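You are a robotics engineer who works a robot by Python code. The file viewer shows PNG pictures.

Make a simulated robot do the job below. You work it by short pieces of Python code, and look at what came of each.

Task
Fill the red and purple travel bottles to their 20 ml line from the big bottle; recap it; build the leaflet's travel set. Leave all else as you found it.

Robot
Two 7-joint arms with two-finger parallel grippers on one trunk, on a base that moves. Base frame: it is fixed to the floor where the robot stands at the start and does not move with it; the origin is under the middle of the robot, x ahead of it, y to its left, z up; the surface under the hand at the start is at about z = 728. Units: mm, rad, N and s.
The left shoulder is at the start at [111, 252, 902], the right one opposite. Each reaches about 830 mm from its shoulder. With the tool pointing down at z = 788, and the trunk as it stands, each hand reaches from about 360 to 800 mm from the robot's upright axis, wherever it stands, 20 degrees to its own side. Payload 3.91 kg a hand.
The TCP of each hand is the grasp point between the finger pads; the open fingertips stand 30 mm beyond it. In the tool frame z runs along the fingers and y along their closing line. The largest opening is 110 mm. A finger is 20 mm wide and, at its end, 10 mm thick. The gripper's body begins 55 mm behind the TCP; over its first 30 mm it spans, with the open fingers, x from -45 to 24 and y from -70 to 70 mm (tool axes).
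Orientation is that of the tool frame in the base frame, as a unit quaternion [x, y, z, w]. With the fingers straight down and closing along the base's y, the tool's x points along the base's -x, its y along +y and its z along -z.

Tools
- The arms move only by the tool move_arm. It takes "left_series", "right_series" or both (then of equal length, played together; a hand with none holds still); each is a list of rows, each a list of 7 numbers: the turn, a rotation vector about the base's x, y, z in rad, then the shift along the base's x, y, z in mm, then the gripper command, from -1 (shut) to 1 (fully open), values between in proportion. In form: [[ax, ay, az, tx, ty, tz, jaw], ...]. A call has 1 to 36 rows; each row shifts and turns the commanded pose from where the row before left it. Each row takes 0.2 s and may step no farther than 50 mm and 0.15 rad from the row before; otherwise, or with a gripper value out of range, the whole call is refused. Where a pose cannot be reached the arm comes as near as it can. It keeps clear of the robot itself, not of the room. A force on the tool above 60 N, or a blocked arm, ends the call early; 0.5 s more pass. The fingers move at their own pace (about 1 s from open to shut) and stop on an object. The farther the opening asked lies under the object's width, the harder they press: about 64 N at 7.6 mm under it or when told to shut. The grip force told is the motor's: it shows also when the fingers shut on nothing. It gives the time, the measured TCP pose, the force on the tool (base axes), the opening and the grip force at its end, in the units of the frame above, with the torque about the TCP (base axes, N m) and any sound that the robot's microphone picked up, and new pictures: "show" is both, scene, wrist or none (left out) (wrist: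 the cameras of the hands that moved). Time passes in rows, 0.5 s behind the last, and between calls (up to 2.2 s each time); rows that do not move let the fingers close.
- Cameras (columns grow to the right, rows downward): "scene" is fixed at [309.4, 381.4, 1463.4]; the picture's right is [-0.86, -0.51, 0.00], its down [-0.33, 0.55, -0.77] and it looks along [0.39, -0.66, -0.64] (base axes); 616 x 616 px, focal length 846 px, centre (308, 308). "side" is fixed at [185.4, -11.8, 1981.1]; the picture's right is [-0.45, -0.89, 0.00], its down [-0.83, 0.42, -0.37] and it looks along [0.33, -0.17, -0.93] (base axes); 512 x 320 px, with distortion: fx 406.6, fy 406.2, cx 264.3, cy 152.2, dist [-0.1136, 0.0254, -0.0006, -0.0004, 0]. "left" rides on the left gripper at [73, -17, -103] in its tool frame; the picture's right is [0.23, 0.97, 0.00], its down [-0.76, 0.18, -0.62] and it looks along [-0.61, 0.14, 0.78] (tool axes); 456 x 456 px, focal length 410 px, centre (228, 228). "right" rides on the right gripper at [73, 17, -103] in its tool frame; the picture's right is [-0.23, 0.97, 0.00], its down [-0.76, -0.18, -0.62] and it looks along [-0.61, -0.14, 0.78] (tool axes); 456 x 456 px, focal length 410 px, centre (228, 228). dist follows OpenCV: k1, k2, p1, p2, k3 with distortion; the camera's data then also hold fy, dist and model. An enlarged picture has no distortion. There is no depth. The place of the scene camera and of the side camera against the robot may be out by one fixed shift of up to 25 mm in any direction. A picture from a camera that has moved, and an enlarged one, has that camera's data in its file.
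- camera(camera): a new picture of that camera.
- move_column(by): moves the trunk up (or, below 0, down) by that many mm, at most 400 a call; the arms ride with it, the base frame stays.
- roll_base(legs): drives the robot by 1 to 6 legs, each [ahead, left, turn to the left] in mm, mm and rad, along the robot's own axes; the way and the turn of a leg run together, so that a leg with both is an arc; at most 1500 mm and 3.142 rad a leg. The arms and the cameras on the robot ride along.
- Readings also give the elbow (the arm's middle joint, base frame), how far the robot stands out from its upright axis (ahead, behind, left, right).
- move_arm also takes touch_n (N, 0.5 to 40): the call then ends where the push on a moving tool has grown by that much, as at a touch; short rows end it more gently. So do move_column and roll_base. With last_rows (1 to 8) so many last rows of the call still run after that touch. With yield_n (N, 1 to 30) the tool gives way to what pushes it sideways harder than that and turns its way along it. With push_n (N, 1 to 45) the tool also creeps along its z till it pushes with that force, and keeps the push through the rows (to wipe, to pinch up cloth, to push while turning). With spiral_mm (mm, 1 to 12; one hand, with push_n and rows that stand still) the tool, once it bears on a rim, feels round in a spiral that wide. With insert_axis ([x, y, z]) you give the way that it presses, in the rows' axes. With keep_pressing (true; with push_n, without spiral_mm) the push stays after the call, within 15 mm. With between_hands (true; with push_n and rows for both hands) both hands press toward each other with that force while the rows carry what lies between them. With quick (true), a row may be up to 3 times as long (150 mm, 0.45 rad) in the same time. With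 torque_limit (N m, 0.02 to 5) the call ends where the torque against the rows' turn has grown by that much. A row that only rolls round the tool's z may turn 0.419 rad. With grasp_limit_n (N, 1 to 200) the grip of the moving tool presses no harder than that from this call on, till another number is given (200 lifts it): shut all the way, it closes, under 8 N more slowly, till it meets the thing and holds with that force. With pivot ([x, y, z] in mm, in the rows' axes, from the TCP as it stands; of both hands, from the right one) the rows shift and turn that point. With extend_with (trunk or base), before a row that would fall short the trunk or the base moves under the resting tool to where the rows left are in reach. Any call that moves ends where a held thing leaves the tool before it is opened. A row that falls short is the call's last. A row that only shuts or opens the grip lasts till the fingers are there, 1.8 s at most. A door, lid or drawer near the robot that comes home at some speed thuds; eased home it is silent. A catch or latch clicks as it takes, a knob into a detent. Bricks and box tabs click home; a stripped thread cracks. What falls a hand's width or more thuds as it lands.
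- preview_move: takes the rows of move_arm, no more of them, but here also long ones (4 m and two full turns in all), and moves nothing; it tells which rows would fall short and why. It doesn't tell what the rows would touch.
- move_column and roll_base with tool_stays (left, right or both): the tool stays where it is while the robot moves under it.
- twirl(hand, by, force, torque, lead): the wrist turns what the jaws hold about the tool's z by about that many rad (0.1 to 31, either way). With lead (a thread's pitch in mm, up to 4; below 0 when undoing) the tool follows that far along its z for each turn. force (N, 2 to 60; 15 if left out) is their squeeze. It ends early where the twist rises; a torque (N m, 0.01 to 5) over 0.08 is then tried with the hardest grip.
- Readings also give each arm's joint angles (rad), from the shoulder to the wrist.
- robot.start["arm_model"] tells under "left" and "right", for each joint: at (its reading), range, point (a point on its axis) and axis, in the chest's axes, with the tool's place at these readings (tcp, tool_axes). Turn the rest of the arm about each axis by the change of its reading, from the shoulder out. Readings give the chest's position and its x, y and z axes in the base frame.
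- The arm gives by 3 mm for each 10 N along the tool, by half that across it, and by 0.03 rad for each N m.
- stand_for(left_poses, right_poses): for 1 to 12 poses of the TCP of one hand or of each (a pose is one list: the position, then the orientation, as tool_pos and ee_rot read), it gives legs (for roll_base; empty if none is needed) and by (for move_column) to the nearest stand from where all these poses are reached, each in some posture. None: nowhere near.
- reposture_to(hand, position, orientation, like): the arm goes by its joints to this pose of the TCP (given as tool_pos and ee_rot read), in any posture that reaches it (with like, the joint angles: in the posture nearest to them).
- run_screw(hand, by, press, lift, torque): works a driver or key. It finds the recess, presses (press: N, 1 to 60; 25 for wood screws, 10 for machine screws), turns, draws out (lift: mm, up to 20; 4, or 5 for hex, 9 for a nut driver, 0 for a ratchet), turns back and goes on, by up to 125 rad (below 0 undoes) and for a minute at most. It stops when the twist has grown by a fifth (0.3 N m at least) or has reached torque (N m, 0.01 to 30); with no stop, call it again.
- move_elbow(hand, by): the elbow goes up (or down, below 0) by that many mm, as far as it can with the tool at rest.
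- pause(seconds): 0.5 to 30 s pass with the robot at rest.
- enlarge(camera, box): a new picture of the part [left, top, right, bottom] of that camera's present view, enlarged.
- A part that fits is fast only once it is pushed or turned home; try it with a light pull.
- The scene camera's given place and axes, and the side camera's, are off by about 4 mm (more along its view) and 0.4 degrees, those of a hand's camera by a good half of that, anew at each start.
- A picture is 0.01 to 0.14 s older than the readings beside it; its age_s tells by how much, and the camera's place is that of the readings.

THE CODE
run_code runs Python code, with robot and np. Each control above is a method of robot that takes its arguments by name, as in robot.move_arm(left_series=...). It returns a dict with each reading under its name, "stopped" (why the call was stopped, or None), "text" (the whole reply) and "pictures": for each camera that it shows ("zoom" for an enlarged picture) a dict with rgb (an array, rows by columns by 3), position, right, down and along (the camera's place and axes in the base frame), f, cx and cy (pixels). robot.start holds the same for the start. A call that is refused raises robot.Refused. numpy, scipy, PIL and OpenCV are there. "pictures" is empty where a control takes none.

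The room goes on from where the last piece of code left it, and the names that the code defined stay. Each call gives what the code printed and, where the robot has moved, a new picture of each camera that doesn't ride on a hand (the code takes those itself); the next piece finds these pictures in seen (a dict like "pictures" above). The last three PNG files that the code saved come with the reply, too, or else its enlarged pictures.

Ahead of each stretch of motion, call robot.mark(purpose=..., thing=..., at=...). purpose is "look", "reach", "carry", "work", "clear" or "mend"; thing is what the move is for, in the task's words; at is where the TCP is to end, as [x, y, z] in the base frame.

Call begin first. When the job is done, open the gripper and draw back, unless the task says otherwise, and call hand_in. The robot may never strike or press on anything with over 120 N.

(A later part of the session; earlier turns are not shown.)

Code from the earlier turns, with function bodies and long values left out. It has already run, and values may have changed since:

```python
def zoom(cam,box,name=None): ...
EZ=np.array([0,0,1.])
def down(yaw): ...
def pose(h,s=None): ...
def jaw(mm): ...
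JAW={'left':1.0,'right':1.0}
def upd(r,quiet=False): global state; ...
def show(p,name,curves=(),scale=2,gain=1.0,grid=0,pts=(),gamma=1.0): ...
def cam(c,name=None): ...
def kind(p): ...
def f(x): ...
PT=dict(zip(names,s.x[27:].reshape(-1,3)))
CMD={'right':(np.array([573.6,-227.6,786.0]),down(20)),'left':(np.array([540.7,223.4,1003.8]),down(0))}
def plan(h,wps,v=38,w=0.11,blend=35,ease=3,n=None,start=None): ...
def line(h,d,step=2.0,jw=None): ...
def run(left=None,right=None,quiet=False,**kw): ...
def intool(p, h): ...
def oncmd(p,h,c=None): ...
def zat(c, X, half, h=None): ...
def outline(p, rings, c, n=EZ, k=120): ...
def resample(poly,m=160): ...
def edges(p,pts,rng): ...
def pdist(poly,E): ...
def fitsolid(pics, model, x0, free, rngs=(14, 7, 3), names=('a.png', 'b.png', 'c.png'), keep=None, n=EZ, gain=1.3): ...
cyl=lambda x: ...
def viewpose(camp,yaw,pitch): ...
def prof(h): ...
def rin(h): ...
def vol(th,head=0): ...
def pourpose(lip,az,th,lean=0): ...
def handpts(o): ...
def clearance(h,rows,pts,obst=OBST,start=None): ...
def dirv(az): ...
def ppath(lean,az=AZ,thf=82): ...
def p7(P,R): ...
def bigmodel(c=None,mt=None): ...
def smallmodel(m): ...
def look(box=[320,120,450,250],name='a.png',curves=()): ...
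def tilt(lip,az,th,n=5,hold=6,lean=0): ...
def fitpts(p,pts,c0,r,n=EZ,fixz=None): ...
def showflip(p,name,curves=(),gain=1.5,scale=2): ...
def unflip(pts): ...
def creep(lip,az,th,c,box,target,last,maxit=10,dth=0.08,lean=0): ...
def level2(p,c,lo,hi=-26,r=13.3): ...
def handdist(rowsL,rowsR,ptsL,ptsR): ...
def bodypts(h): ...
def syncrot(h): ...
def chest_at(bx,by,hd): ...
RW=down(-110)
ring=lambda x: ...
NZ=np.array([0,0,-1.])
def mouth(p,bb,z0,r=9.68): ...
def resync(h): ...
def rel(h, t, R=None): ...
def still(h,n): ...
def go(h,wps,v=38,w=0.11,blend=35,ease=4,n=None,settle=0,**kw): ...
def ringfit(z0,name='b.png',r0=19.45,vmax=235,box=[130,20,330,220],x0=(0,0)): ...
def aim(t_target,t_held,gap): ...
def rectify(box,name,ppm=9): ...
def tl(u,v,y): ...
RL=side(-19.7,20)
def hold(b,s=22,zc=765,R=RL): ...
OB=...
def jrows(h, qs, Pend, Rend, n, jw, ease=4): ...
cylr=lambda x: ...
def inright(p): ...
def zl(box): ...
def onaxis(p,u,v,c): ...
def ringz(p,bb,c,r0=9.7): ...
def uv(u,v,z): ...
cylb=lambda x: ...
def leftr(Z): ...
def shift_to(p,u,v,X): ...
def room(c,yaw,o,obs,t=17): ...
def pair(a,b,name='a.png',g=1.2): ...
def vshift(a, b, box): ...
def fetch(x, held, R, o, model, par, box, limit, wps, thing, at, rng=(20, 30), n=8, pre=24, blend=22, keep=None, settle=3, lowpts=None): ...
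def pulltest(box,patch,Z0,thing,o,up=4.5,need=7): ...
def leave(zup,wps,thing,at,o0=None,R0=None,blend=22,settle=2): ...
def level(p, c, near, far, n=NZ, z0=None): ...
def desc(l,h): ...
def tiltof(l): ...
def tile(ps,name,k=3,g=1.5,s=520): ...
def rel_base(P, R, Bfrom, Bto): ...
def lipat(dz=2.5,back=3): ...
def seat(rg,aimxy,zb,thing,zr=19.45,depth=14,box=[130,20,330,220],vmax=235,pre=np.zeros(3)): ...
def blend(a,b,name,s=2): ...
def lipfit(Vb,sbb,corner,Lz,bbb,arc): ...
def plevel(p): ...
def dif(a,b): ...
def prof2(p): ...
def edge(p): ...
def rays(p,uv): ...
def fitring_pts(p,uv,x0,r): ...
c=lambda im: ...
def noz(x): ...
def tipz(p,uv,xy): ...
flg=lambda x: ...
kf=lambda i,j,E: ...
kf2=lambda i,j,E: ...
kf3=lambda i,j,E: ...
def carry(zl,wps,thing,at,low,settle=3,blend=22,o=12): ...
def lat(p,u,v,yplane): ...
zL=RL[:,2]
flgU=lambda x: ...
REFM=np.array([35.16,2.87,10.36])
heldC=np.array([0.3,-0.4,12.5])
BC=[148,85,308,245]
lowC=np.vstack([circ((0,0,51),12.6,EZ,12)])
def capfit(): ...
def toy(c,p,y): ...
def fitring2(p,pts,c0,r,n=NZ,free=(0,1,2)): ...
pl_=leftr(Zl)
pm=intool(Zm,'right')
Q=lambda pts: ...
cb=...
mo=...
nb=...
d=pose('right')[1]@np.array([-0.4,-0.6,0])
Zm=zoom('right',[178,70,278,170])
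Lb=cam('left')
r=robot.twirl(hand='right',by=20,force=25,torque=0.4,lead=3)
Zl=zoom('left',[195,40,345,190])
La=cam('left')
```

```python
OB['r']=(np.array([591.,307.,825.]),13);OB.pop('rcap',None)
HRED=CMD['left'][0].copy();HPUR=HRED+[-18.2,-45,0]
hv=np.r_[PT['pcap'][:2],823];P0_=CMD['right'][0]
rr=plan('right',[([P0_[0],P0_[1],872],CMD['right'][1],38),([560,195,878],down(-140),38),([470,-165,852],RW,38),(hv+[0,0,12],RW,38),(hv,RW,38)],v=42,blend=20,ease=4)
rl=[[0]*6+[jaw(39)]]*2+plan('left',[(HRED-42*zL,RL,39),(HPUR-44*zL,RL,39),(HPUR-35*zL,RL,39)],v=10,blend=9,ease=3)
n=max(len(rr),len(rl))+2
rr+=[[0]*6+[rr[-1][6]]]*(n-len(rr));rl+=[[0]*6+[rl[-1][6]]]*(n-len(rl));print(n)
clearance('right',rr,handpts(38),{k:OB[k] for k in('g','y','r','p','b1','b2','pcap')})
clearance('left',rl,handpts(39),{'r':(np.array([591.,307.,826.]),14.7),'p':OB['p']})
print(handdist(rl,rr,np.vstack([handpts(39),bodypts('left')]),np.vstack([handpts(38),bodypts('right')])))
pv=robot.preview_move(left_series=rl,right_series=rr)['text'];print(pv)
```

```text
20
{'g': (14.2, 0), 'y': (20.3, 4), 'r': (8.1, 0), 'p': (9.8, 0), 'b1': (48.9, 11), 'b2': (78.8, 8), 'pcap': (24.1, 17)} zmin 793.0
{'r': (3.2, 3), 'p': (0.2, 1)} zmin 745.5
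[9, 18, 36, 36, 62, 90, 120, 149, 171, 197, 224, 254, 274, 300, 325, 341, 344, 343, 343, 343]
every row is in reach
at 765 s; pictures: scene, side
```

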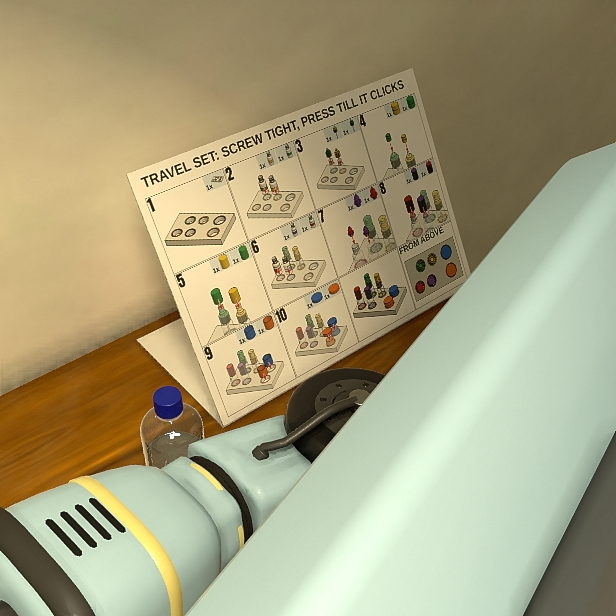

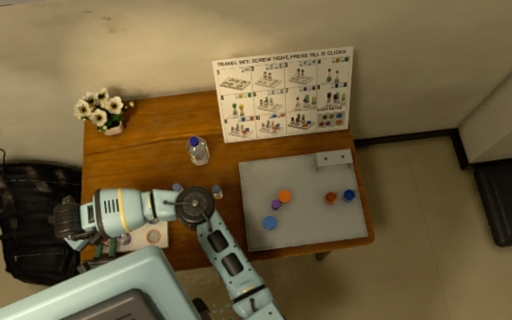

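```python
for i in range(5): rl[i][6]=jaw(37)
robot.mark(purpose='reach',thing='purple cap, and purple bottle to hold it',at=[460.7,-196.5,786])
r=run(left=rl,right=rr)
Zc=zoom('right',[168,75,288,195]);pl=cam('left');pair(Zc,pl,'c.png',1.3)
xcap=fitsolid([intool(Zc,'right')],cylr,[0.3,-0.4,49,12.6,36.6],[0,1,2],rngs=(30,14,7,4,3),n=NZ,names=['b.png'])
Zl=zoom('left',[205,5,305,105]);show(Zl,'a.png',scale=2,gain=1.3,grid=50)
```

```text
! left_mean force: [0.32, 0.04, -0.15]
  ! right_mean force: [-0.34, -0.6, -0.56]
t=768.9 left pos [524.5 280.  783.8] cmd [522.9 281.7 780.9] rot err deg [-0.21, 0.49, -1.18] F [-0.9, 0.1, -0.6] T [0.0, 0.0, -0.04] open 39.3 grip 0.1 q [1.9, 0.46, -1.75, 2.24, -0.06, -1.3, -1.59]
t=768.9 right pos [ 460.8 -197.2  824. ] cmd [ 460.7 -196.5  823. ] rot err deg [-0.03, -0.16, 0.05] F [-0.1, -0.5, 0.5] T [0.0, -0.01, -0.01] open 38.3 grip 0.0 q [2.08, 1.7, -1.35, 2.15, -1.51, 1.64, -0.63]
fit [-0.89, 0.14, 51.51, 12.6, 36.6] inliers 0.94
at 769 s; pictures: scene, side, c.png, b.png, a.png
```

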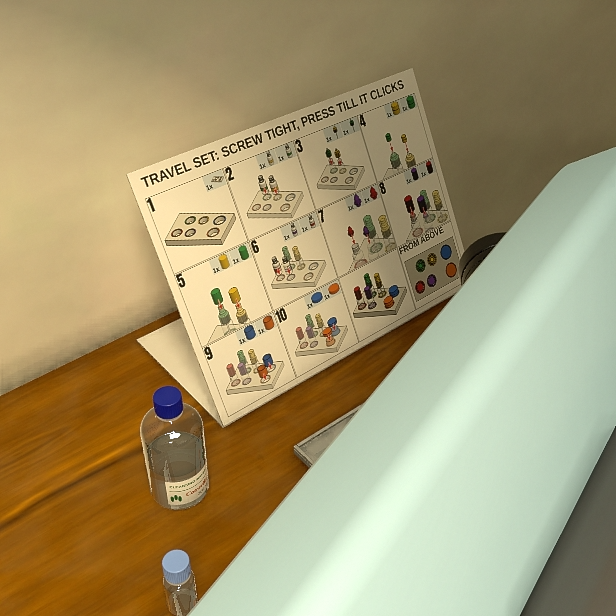

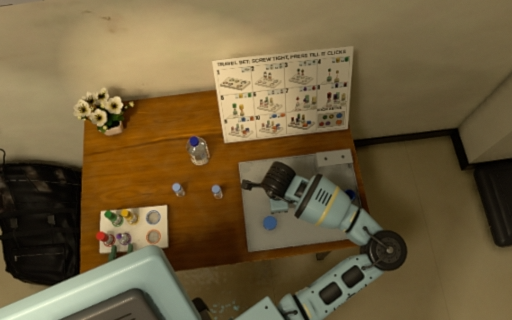

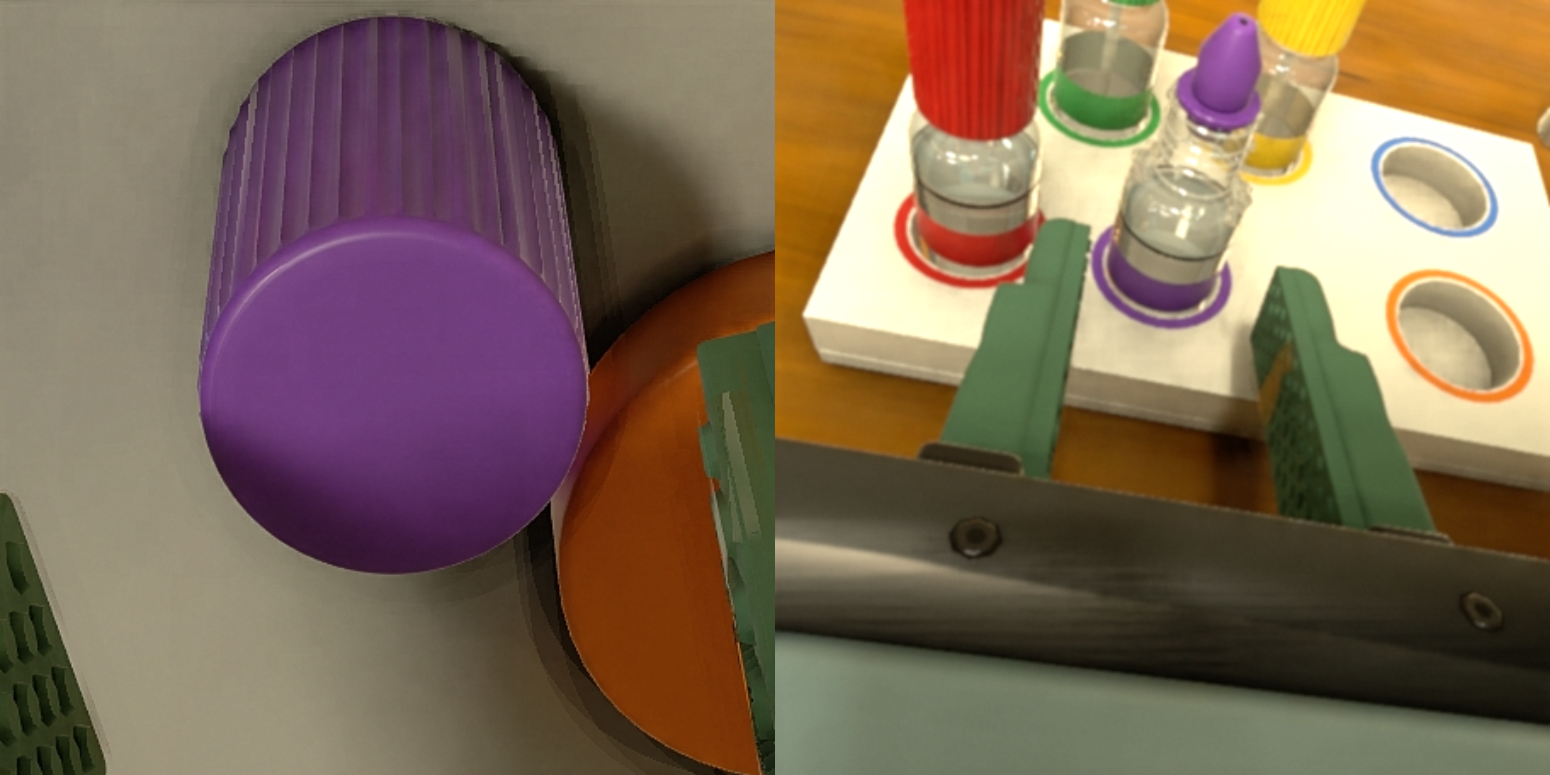

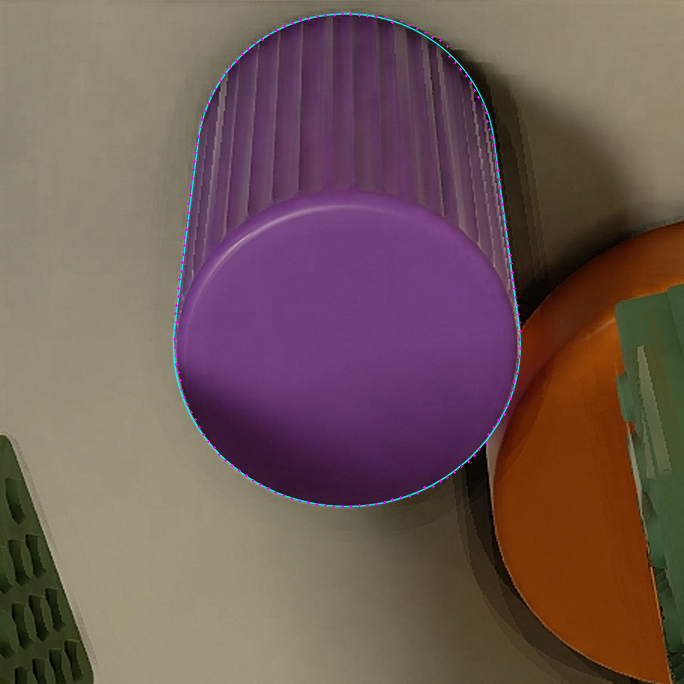

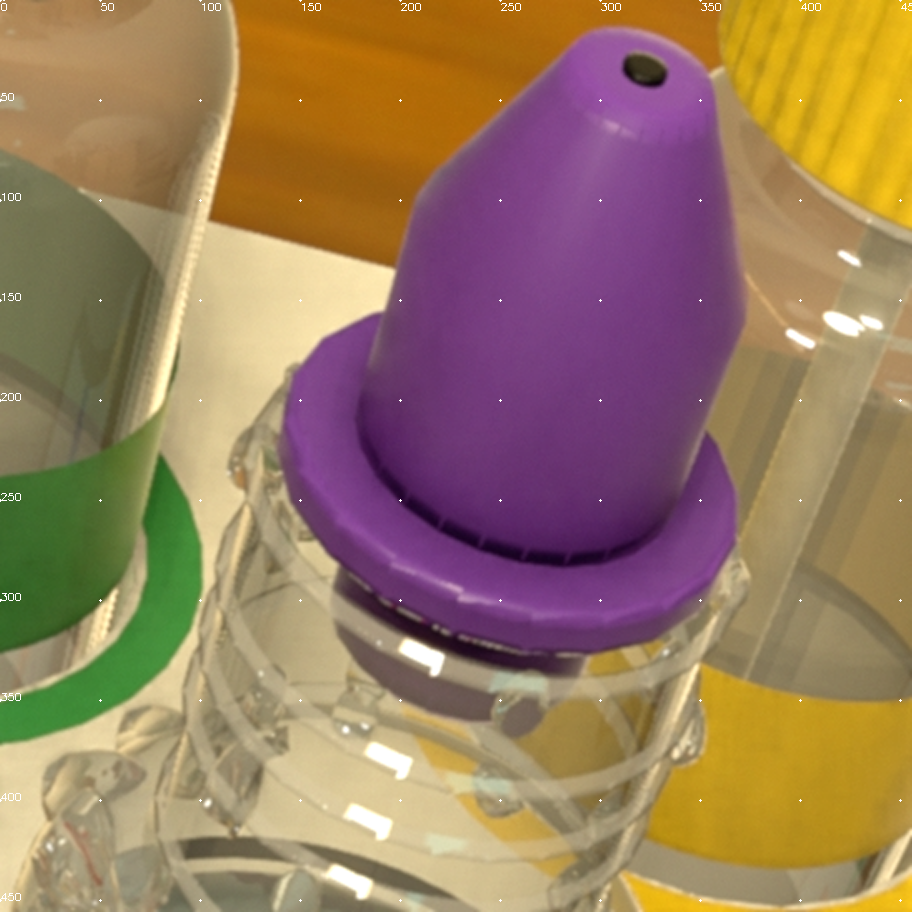

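```python
pL=intool(Zl,'left');nL=pose('left')[1].T@EZ
c0=fitring2(pL,[(141,220),(147,190),(150,252),(175,285),(215,311),(260,324),(300,326),(340,308),(362,283),(368,255)],[33,3,45],8.9,n=nL);print(c0)
xl=fitsolid([pL],flgU,[*(c0[0]+nL*.75),8.75],[0,1,2],rngs=(6,4,3),keep=lambda i,j,E:E[:,1]>E[:,1].min()+0.3*(E[:,1].max()-E[:,1].min()),n=nL,names=['a.png'])
mm=xl[:3]-nL*1.9;RLm=pose('left')[1]
tgL=CMD['left'][0]+RLm@(mm-REFM)+[0,0,2.0];print(mm,tgL,HPUR)
assert np.linalg.norm(tgL-HPUR)<5
tgL[2]=max(tgL[2],768.5)
tgR=aim(xcap[:3],heldC,0)
rl=plan('left',[(tgL-25*zL,RL,39),(tgL,RL,39)],n=8,ease=3,blend=6)+still('left',1)
rr=plan('right',[(tgR+[0,0,24],RW,38),(tgR,RW,38)],n=8,ease=3,blend=6)+still('right',1)
r=run(left=rl,right=rr)
Zc=zoom('right',BC);x2=fitsolid([intool(Zc,'right')],cylr,[*heldC,12.6,36.6],[0,1,2],rngs=(20,10,5,3),n=NZ,names=['b.png'])
Zl=zoom('left',[215,30,335,150]);show(Zl,'a.png',scale=2,gain=1.1,grid=50)
show(cam('left'),'c.png',scale=2)
```

```text
(array([34.6,  3.3, 43.3]), 4.2)
fit [34.82, 3.43, 44.61, 8.75] inliers 0.86
[33.   3.4 45.3] [552.5 269.7 768.8] [553.8 270.6 768.9]
t=770.8 left pos [553.2 267.3 771.7] cmd [552.5 269.7 768.8] rot err deg [-0.11, 0.47, -1.11] F [0.2, 0.1, 0.1] T [-0.02, -0.01, 0.0] open 39.3 grip 0.0 q [1.9, 0.41, -1.75, 2.11, -0.06, -1.23, -1.58]
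t=770.8 right pos [ 461.  -197.8  783.4] cmd [ 461.  -197.8  784. ] rot err deg [-0.03, -0.16, 0.05] F [-0.3, 0.5, -0.1] T [-0.02, -0.03, -0.03] open 38.3 grip 0.1 q [2.0, 1.71, -1.41, 2.15, -1.58, 1.51, -0.63]
fit [-0.67, 0.53, 11.92, 12.6, 36.6] inliers 0.89
at 771 s; pictures: scene, side, b.png, a.png, c.png
```

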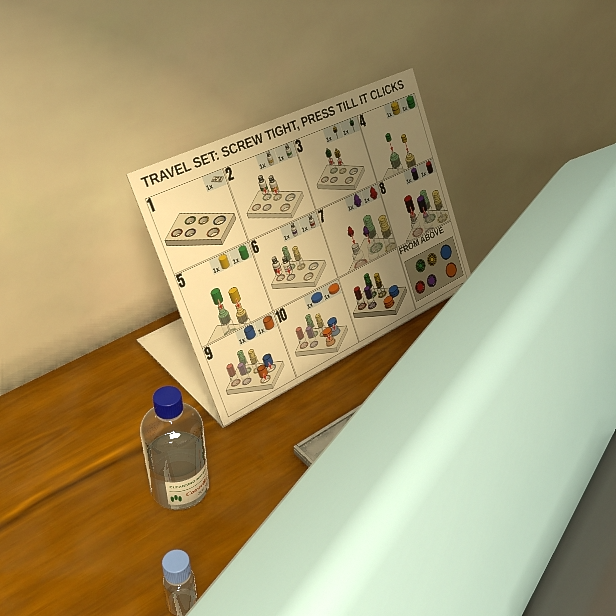

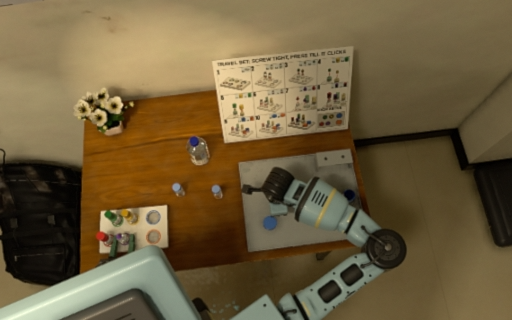

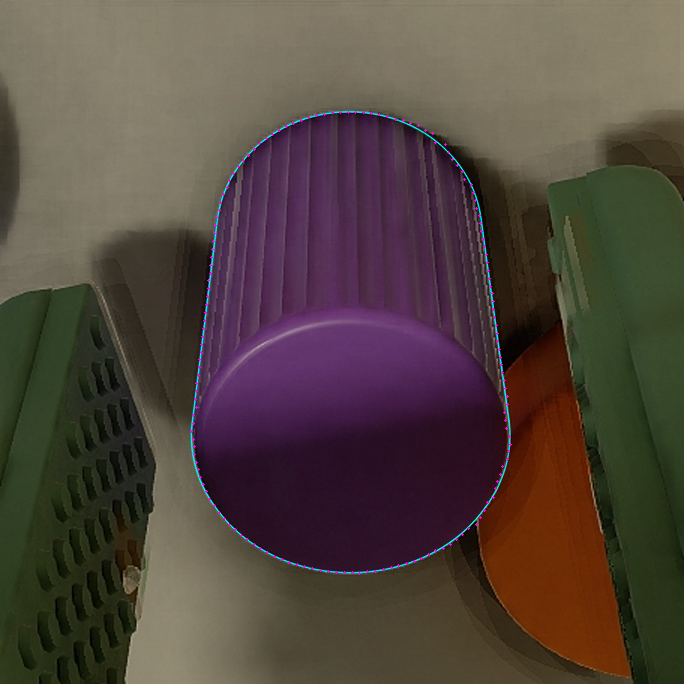

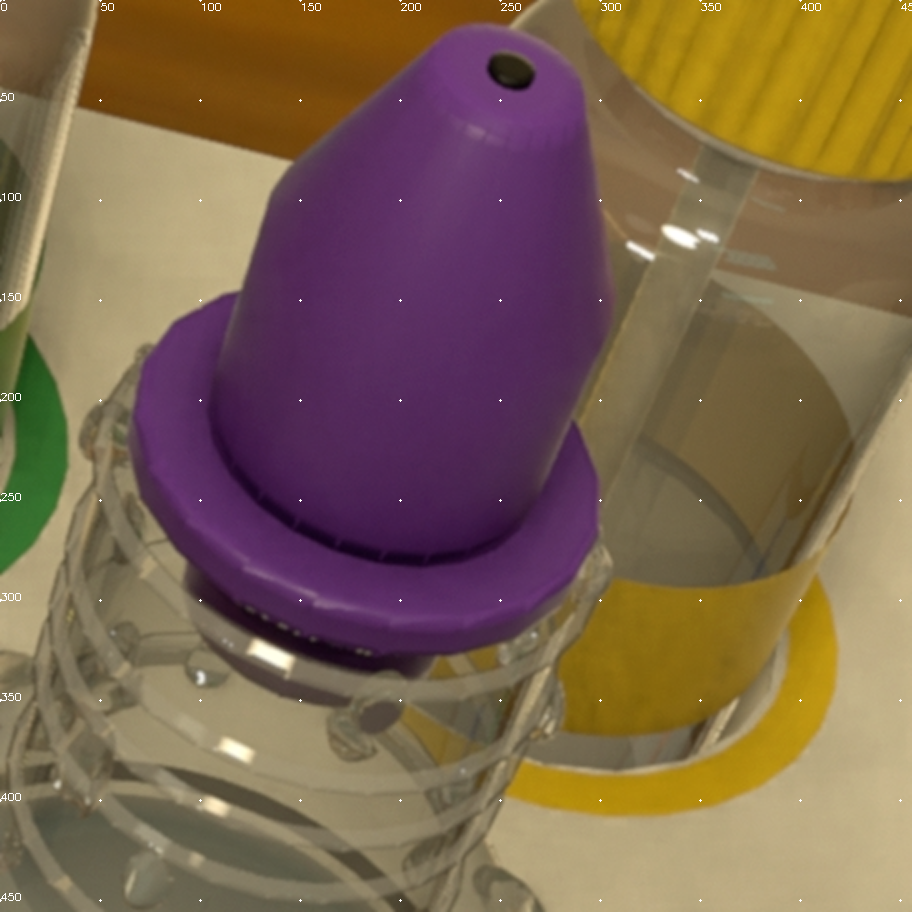

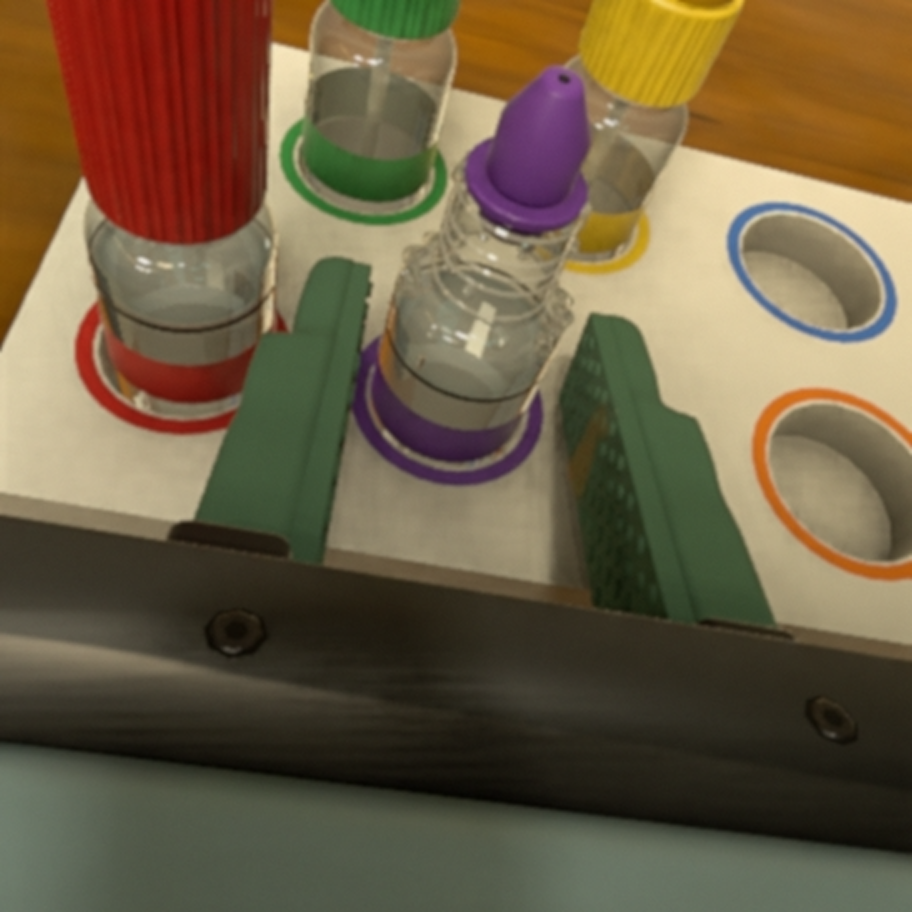

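```python
d=pose('right')[1]@((x2[:3]-heldC)*[.7,.7,.8]);dl=pose('left')[1]@np.array([0,-0.5,0])
r=run(left=[[0,0,0]+[float(v) for v in dl]+[jaw(35)],[0]*6+[-1]],right=[[0,0,0]+[float(v) for v in d]+[jaw(34)],[0]*6+[-1]],grasp_limit_n=55)
assert 26<r['left_opening']<30 and 22<r['right_opening']<26
OB.pop('pcap',None)
r=carry(825,[([500,-90,870],RW,None),([548,180,884],RW,None),([572.2,261.5,884],RW,None),([572.2,261.5,876],RW,None)],'purple cap',[572.2,261.5,841],lowC,o=25)
xc=capfit()
Zm=zoom('right',[188,60,268,140]);pm=intool(Zm,'right')
Zl=zoom('left',[220,0,370,150]);show(Zl,'c.png',scale=2,gain=1.3,grid=50);show(Zm,'b.png',scale=2,gain=1.3,grid=50)
```

```text
t=771.8 left pos [553.6 267.6 771.8] cmd [552.7 270.2 768.8] rot err deg [-0.11, 0.47, -1.11] F [-0.4, 0.4, -0.1] T [-0.01, 0.0, 0.01] open 27.8 grip 50.5 q [1.9, 0.41, -1.75, 2.11, -0.06, -1.22, -1.58]
t=771.8 right pos [ 460.9 -198.7  783.4] cmd [ 461.3 -198.7  784.5] rot err deg [-0.03, -0.16, 0.05] F [0.0, 0.3, -0.3] T [0.0, -0.01, -0.01] open 24.0 grip 50.0 q [2.0, 1.71, -1.41, 2.15, -1.57, 1.52, -0.64]
{'g': (29.7, 17), 'y': (30.7, 20), 'b1': (51.2, 7), 'b2': (89.2, 9), 'big': (139.1, 7), 'bigcap': (136.5, 7), 'r': (23.9, 17), 'p': (7.0, 17), 'ojar': (137.7, 0), 'bjar': (186.2, 0), 'rack0': (137.6, 0), 'rack1': (154.2, 0), 'rack2': (170.3, 0), 'rack3': (187.1, 0), 'rack4': (204.5, 0), 'rack5': (222.4, 0)} zmin 737.5
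  ! right_mean force: [0.08, -0.04, 0.29]
t=776.1 right pos [571.  263.1 875.5] cmd [572.2 261.5 876. ] rot err deg [-0.03, -0.16, 0.05] F [-0.5, 0.4, -0.1] T [0.0, 0.01, 0.0] open 23.9 grip 50.1 q [2.28, 0.29, -1.41, 1.54, -1.51, 1.75, 0.18]
fit [0.21, -0.36, 12.47, 12.6, 36.6] inliers 0.9
at 776 s; pictures: scene, side, a.png, c.png, b.png
```

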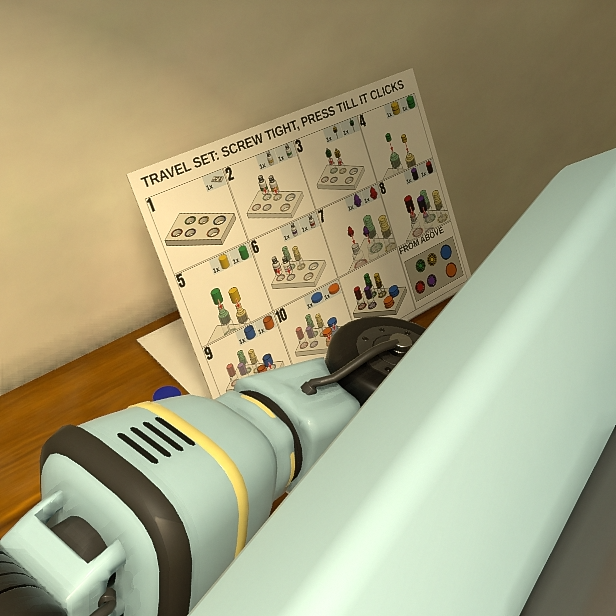

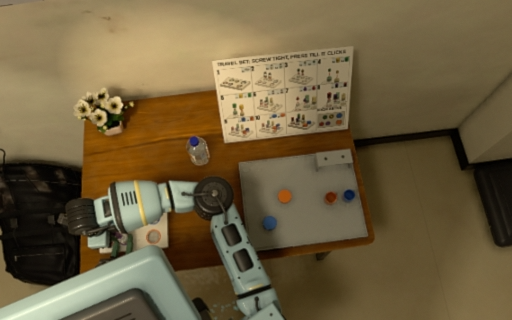

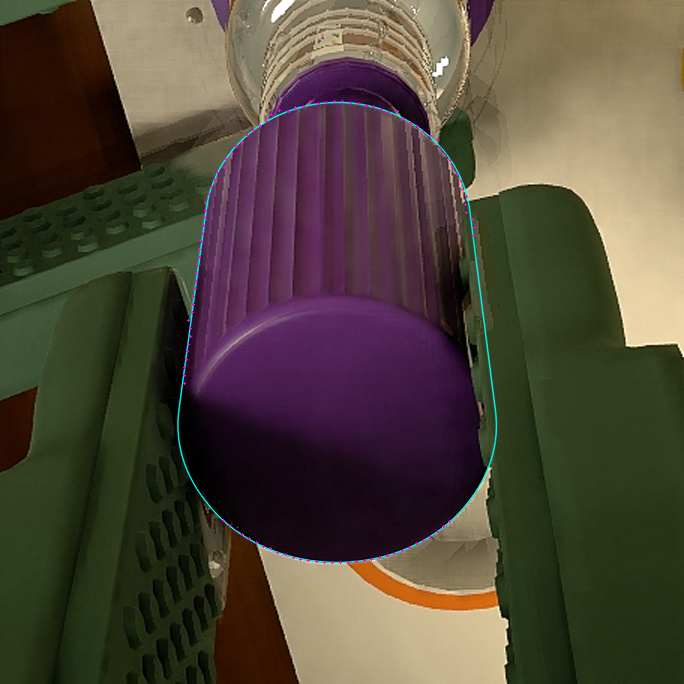

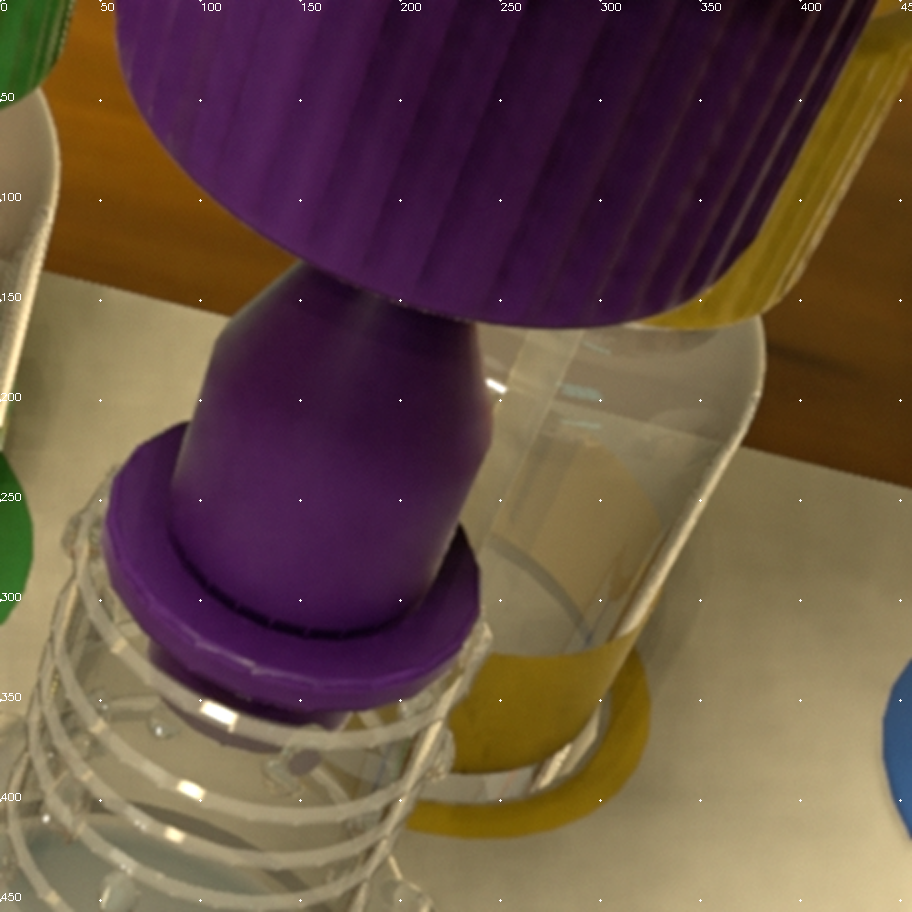

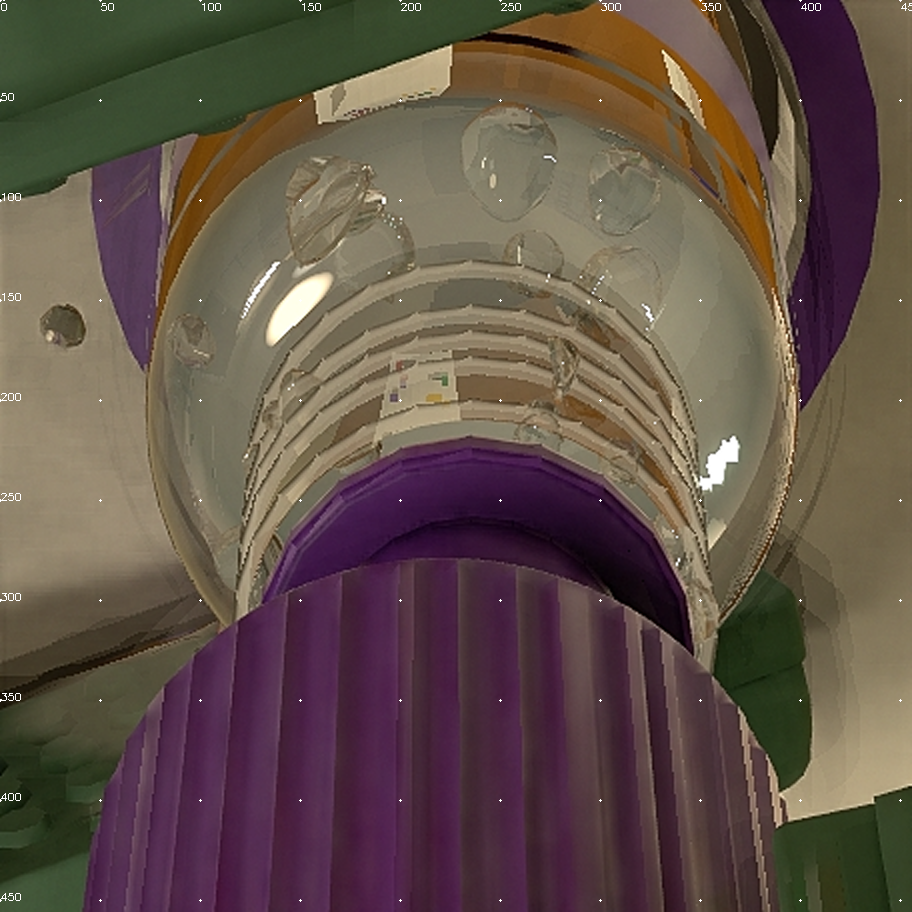

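```python
pl_=leftr(Zl)
cb=fitring2(pl_,[(58,15),(66,48),(86,80),(115,106),(152,131),(200,153),(240,162),(280,164),(320,160),(352,146),(376,122)],[-1,0,57],12.6);print('cap bottom',cb)
mo=fitring2(pl_,[(38,280),(44,298),(62,322),(105,358),(160,374),(205,367),(235,340)],[-2,0,79],9.68);print('mouth',mo)
mr=fitring2(pm,[(119,300),(127,268),(150,236),(180,213),(205,203),(235,200),(270,204),(305,220),(332,245),(350,275)],[0,0,73],9.68);print('mouth right',mr)
for z in (72,73.5): print(fitring2(pm,[(119,300),(127,268),(150,236),(180,213),(205,203),(235,200),(270,204),(305,220),(332,245),(350,275)],[0,0,z],9.68,free=(0,1)))
print(np.round(toy(cb[0],pl_,0),2),np.round(toy(mo[0],pl_,0.9),2))
```

```text
cap bottom (array([-0.3, -2. , 54.4]), 2.1)
mouth (array([-1.8, -0.6, 79. ]), 2.8)
mouth right (array([-2.1,  0.2, 77. ]), 0.7)
(array([-0.3,  0.7, 72. ]), 2.8)
(array([-0.9,  0.5, 73.5]), 2.1)
[-0.8  0.  55.5] [-2.2  0.9 80.2]
at 776 s; pictures: none, as the robot has not moved
```

```python
tg=aim([-1.3,0.6,0],[0,0,0],-20.5)
r=go('right',[(tg+[0,0,13],RW,None),(tg,RW,None)],n=6,ease=2,blend=3,settle=1)
Zm=zoom('right',[188,75,268,155]);Zl=zoom('left',[205,30,345,170]);pair(Zm,Zl,'a.png',1.3)
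```

```text
t=777.6 right pos [571.  258.2 857.1] cmd [572.3 260.1 855.5] rot err deg [-0.03, -0.16, 0.05] F [-0.8, 0.7, 0.8] T [-0.01, 0.02, -0.02] open 23.9 grip 50.2 q [2.25, 0.3, -1.43, 1.55, -1.54, 1.72, 0.18]
at 778 s; pictures: scene, side, a.png
```

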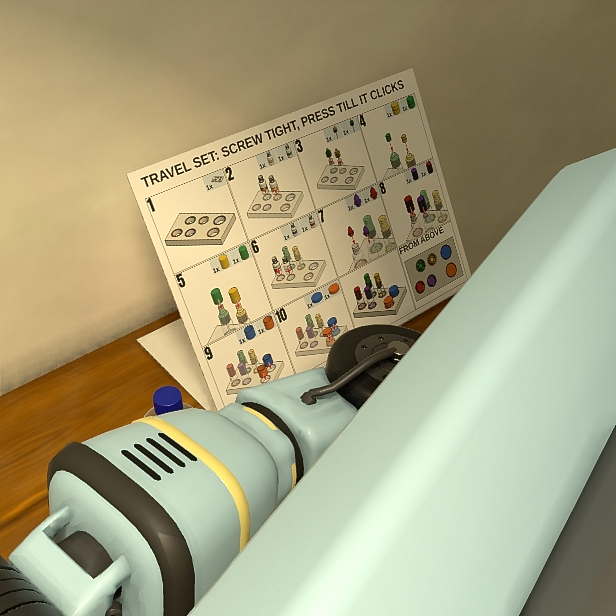

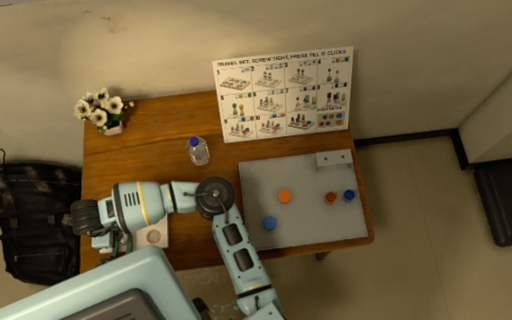

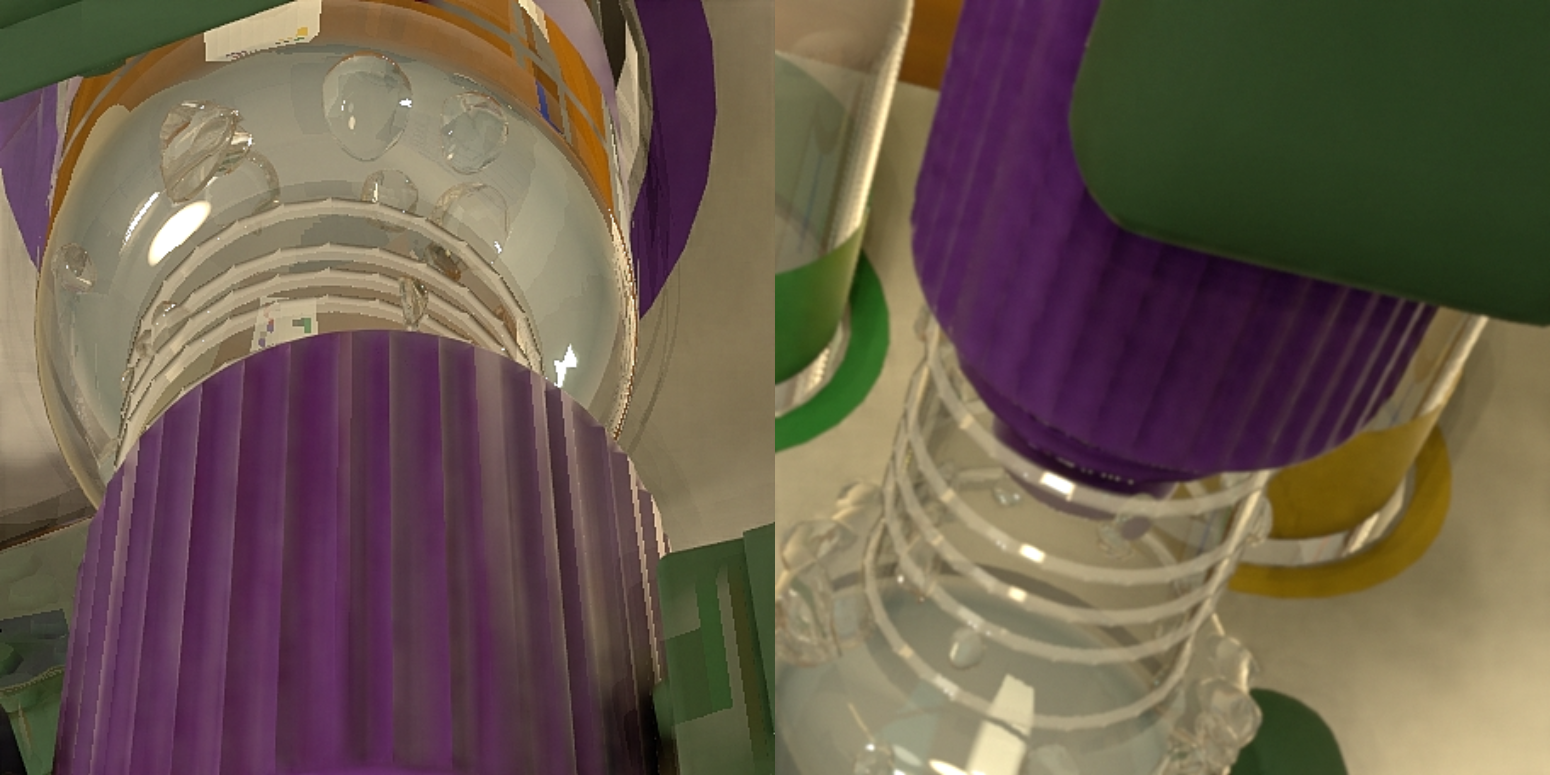

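```python
pl_=leftr(Zl);pm=intool(Zm,'right')
cb=fitring2(pl_,Q([(911,225),(919,280),(950,340),(1005,398),(1085,443),(1165,466),(1235,471),(1305,459),(1355,431),(1388,396)]),[-1,0,57],12.6);print('cap bottom',cb)
mo=fitring2(pl_,Q([(925,345),(933,384),(967,434),(1022,478),(1092,507),(1152,516),(1212,510),(1260,489)]),[-1,0,62],9.68);print('mouth',mo)
pts=np.array([(140,310),(170,265),(200,238),(240,215),(285,201),(332,198),(385,205),(430,224),(470,255),(502,292)])/1.7
for z in(67,69): nb=fitring2(pm,pts,[0,0,z],9.68,free=(0,1));print(nb)
print(np.round(toy(cb[0],pl_,0),2),np.round(toy(mo[0],pl_,nb[0][1]+0.36),2))
```

```text
cap bottom (array([-1.4,  1. , 54.6]), 1.7)
mouth (array([-0.1, -2.2, 57.8]), 0.6)
(array([ 2.1, -2.3, 67. ]), 2.1)
(array([ 1.4, -2.5, 69. ]), 1.6)
[-1.2  0.  53.8] [-0.1 -2.1 57.8]
at 778 s; pictures: none, as the robot has not moved
```

```python
d=pose('right')[1]@np.array([1.05,-1.7,0])
r=run(right=[[0,0,0,float(d[0]),float(d[1]),-1.0,-1]]+still('right',1))
Zm=zoom('right',[188,75,268,155]);Zl=zoom('left',[205,30,345,170]);pair(Zm,Zl,'a.png',1.3)
```

```text
t=778.2 right pos [569.7 260.6 855.1] cmd [571.1 261.6 854.5] rot err deg [-0.03, -0.16, 0.21] F [0.8, 0.5, 0.7] T [-0.03, 0.0, 0.0] open 23.9 grip 49.9 q [2.25, 0.3, -1.43, 1.55, -1.54, 1.72, 0.18]
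at 778 s; pictures: scene, side, a.png
```

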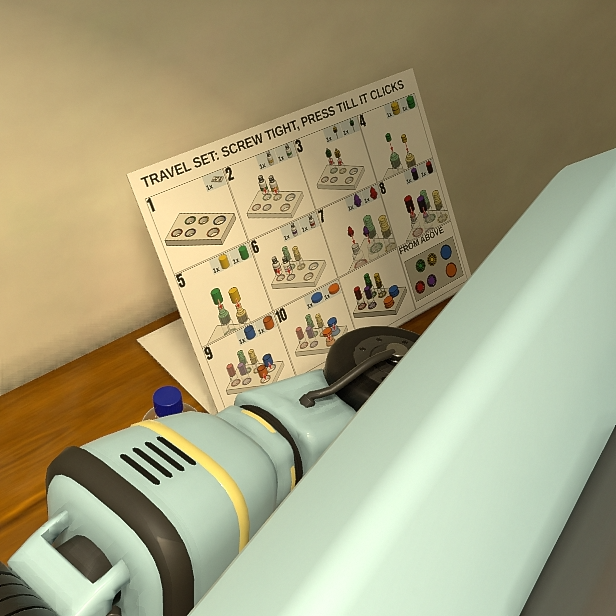

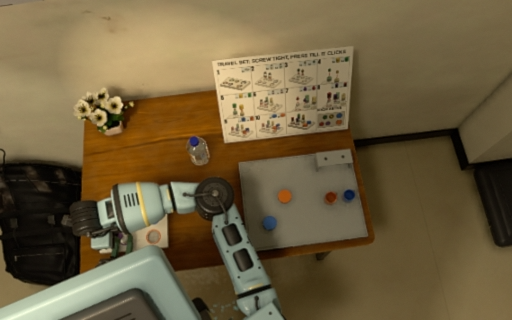

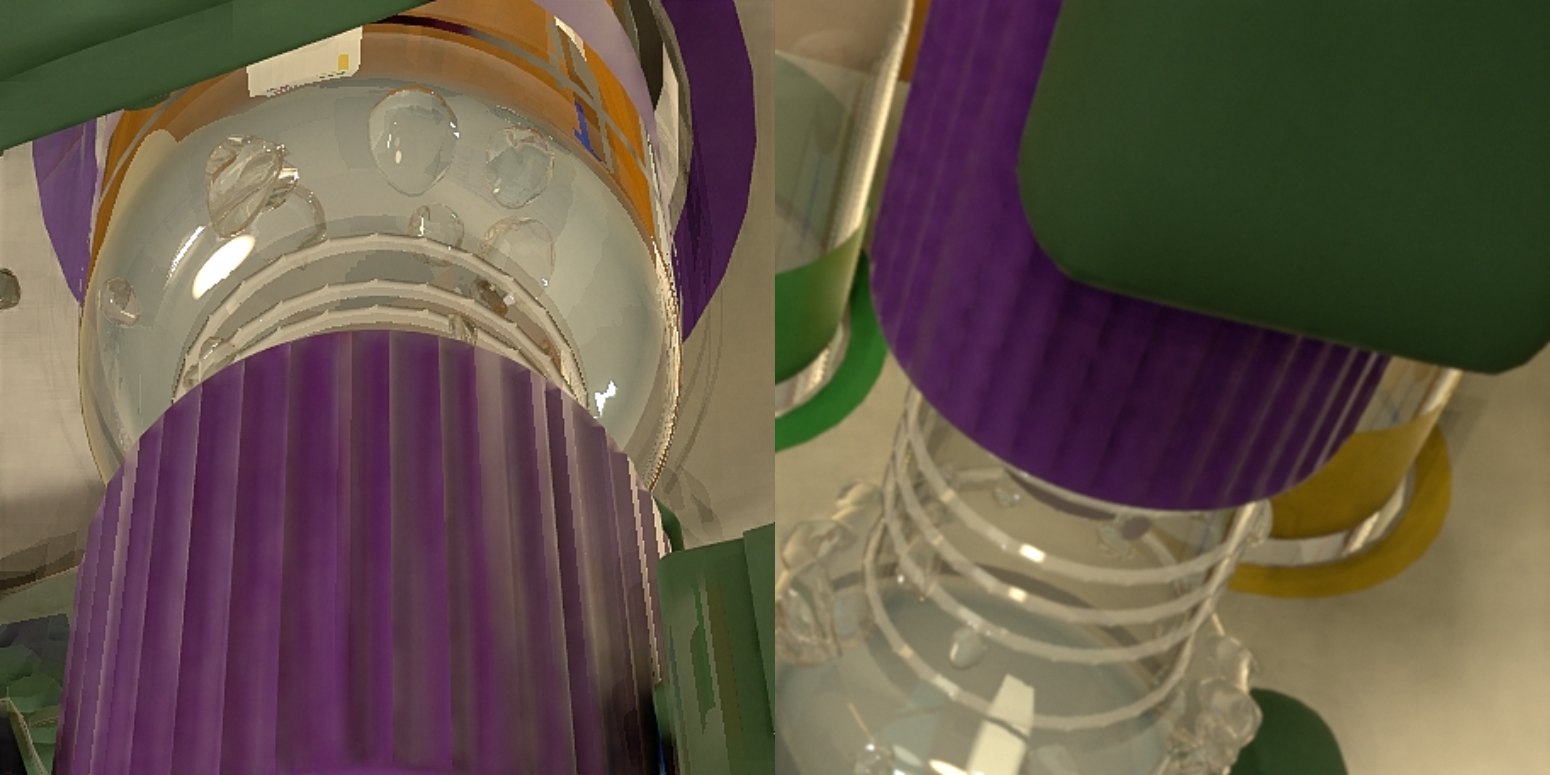

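```python
r=run(right=line('right',[0,0,-19],2.0),touch_n=4)
Zm=zoom('right',[178,70,278,170]);Zl=zoom('left',[195,40,345,190]);pair(Zm,Zl,'a.png',1.3)
print(room(CMD['right'][0],-200,38,{'r':(np.array([591.,307,825]),12.6)},t=11))
```

```text
! stopped in row 10 (right hand): the force on the tool changed by as much as was asked; the commanded pose now lies on the row's line, as far along as the tool got
t=780.6 right pos [571.1 260.7 842.1] cmd [571.1 261.6 842.2] rot err deg [-0.22, -0.29, 0.05] F [0.2, -0.2, 0.2] T [-0.07, -0.03, 0.0] open 23.9 grip 50.2 q [2.23, 0.3, -1.44, 1.56, -1.56, 1.7, 0.18]
[6.8]
at 781 s; pictures: scene, side, a.png
```

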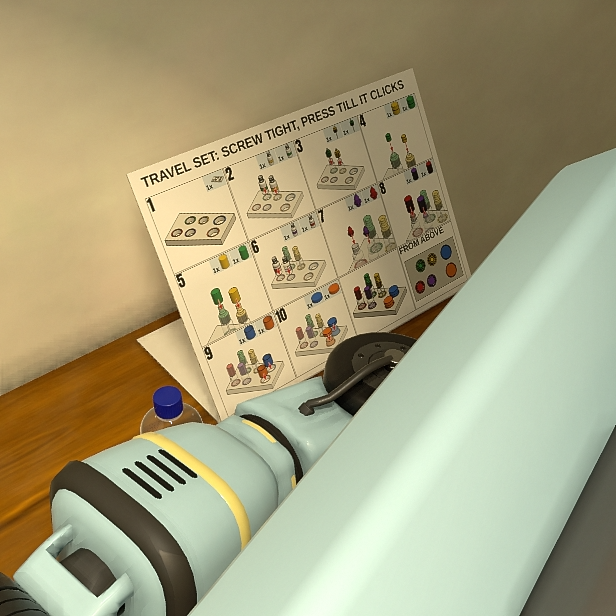

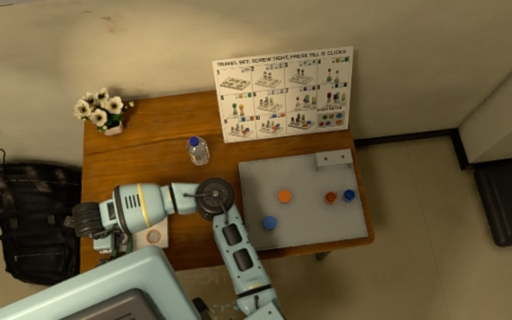

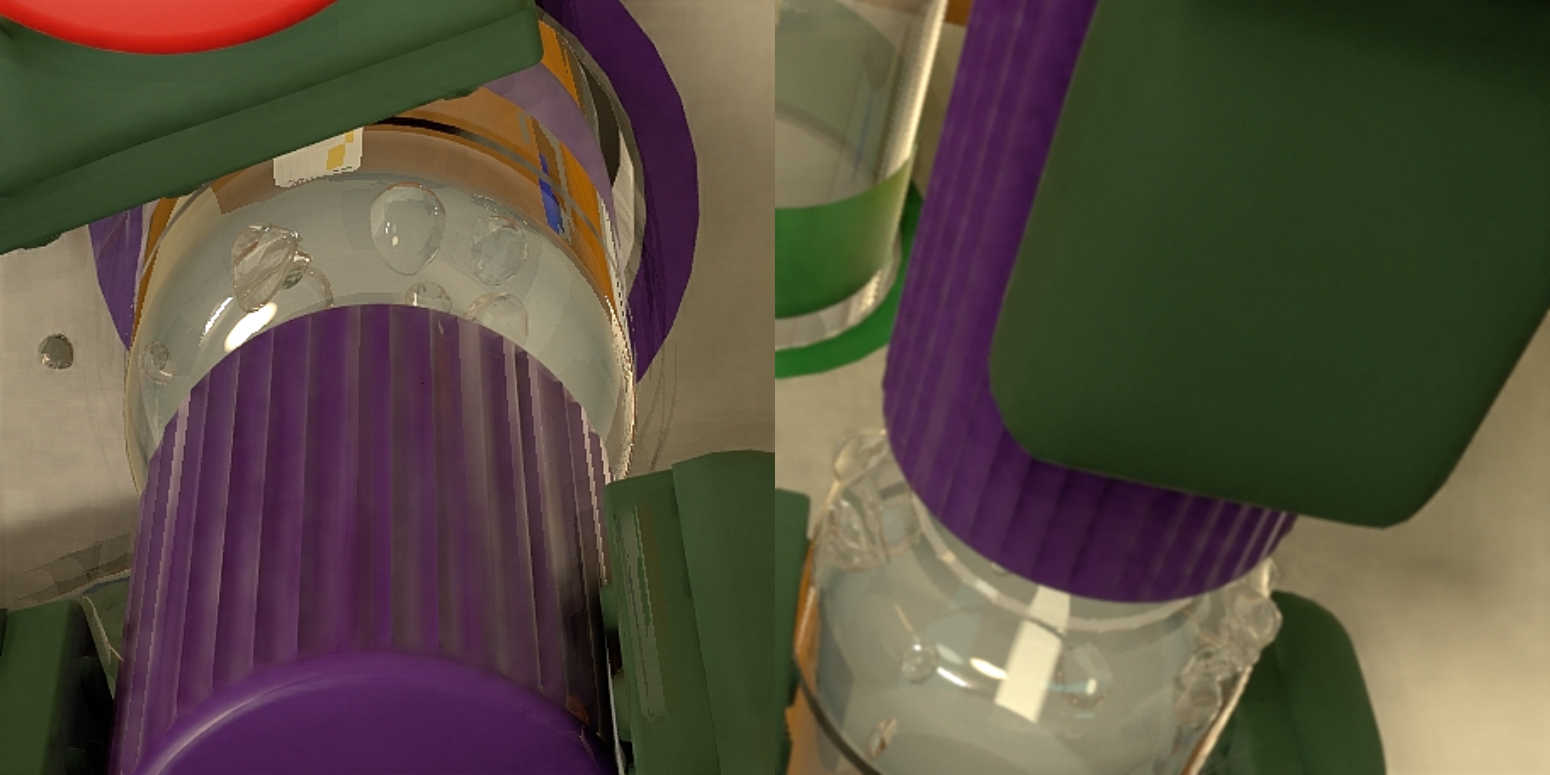

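```python
robot.mark(purpose='work',thing='purple cap',at=[571.1,261.6,838.3])
Lb=cam('left')
r=robot.twirl(hand='right',by=20,force=25,torque=0.4,lead=3);upd(r)
resync('right');JAW['right']=jaw(r['right_opening'])
Zl=zoom('left',[195,40,345,190]);La=cam('left');pair(Lb,La,'a.png',1.2);pair(Zl,cam('right'),'b.png',1.3)
print(np.degrees(np.arctan2(-CMD['right'][1][1,0],-CMD['right'][1][0,0])))
```

```text
clock: 815.6
left_tool_pos: [553.6, 267.9, 771.7]
left_ee_rot: [0.808, -0.149, 0.561, 0.105]
left_ft_force: [0.0, -0.6, -0.4]
left_mean force: [-0.39, -0.16, 0.16]
left_ft_torque: [-0.01, -0.02, -0.01]
left_opening: 27.7
left_grasp_force: 50.8
left_joint angles: [1.909, 0.414, -1.751, 2.112, -0.052, -1.227, -1.581]
right_tool_pos: [571.2, 262.0, 838.2]
right_ee_rot: [0.988, 0.155, 0.005, 0.003]
right_ft_force: [-1.3, -0.1, 0.2]
right_mean force: [0.34, 0.44, -0.21]
right_ft_torque: [0.01, 0.01, 0.01]
right_opening: 38.0
right_grasp_force: 0.1
right_joint angles: [2.142, 0.284, -1.339, 1.567, -1.651, 1.785, 1.094]
fingers rolled: 7.976
strokes: 5
stopped: the twist at the wrist rose to the torque asked for
-162.16600981095675
at 816 s; pictures: scene, side, a.png, b.png
```

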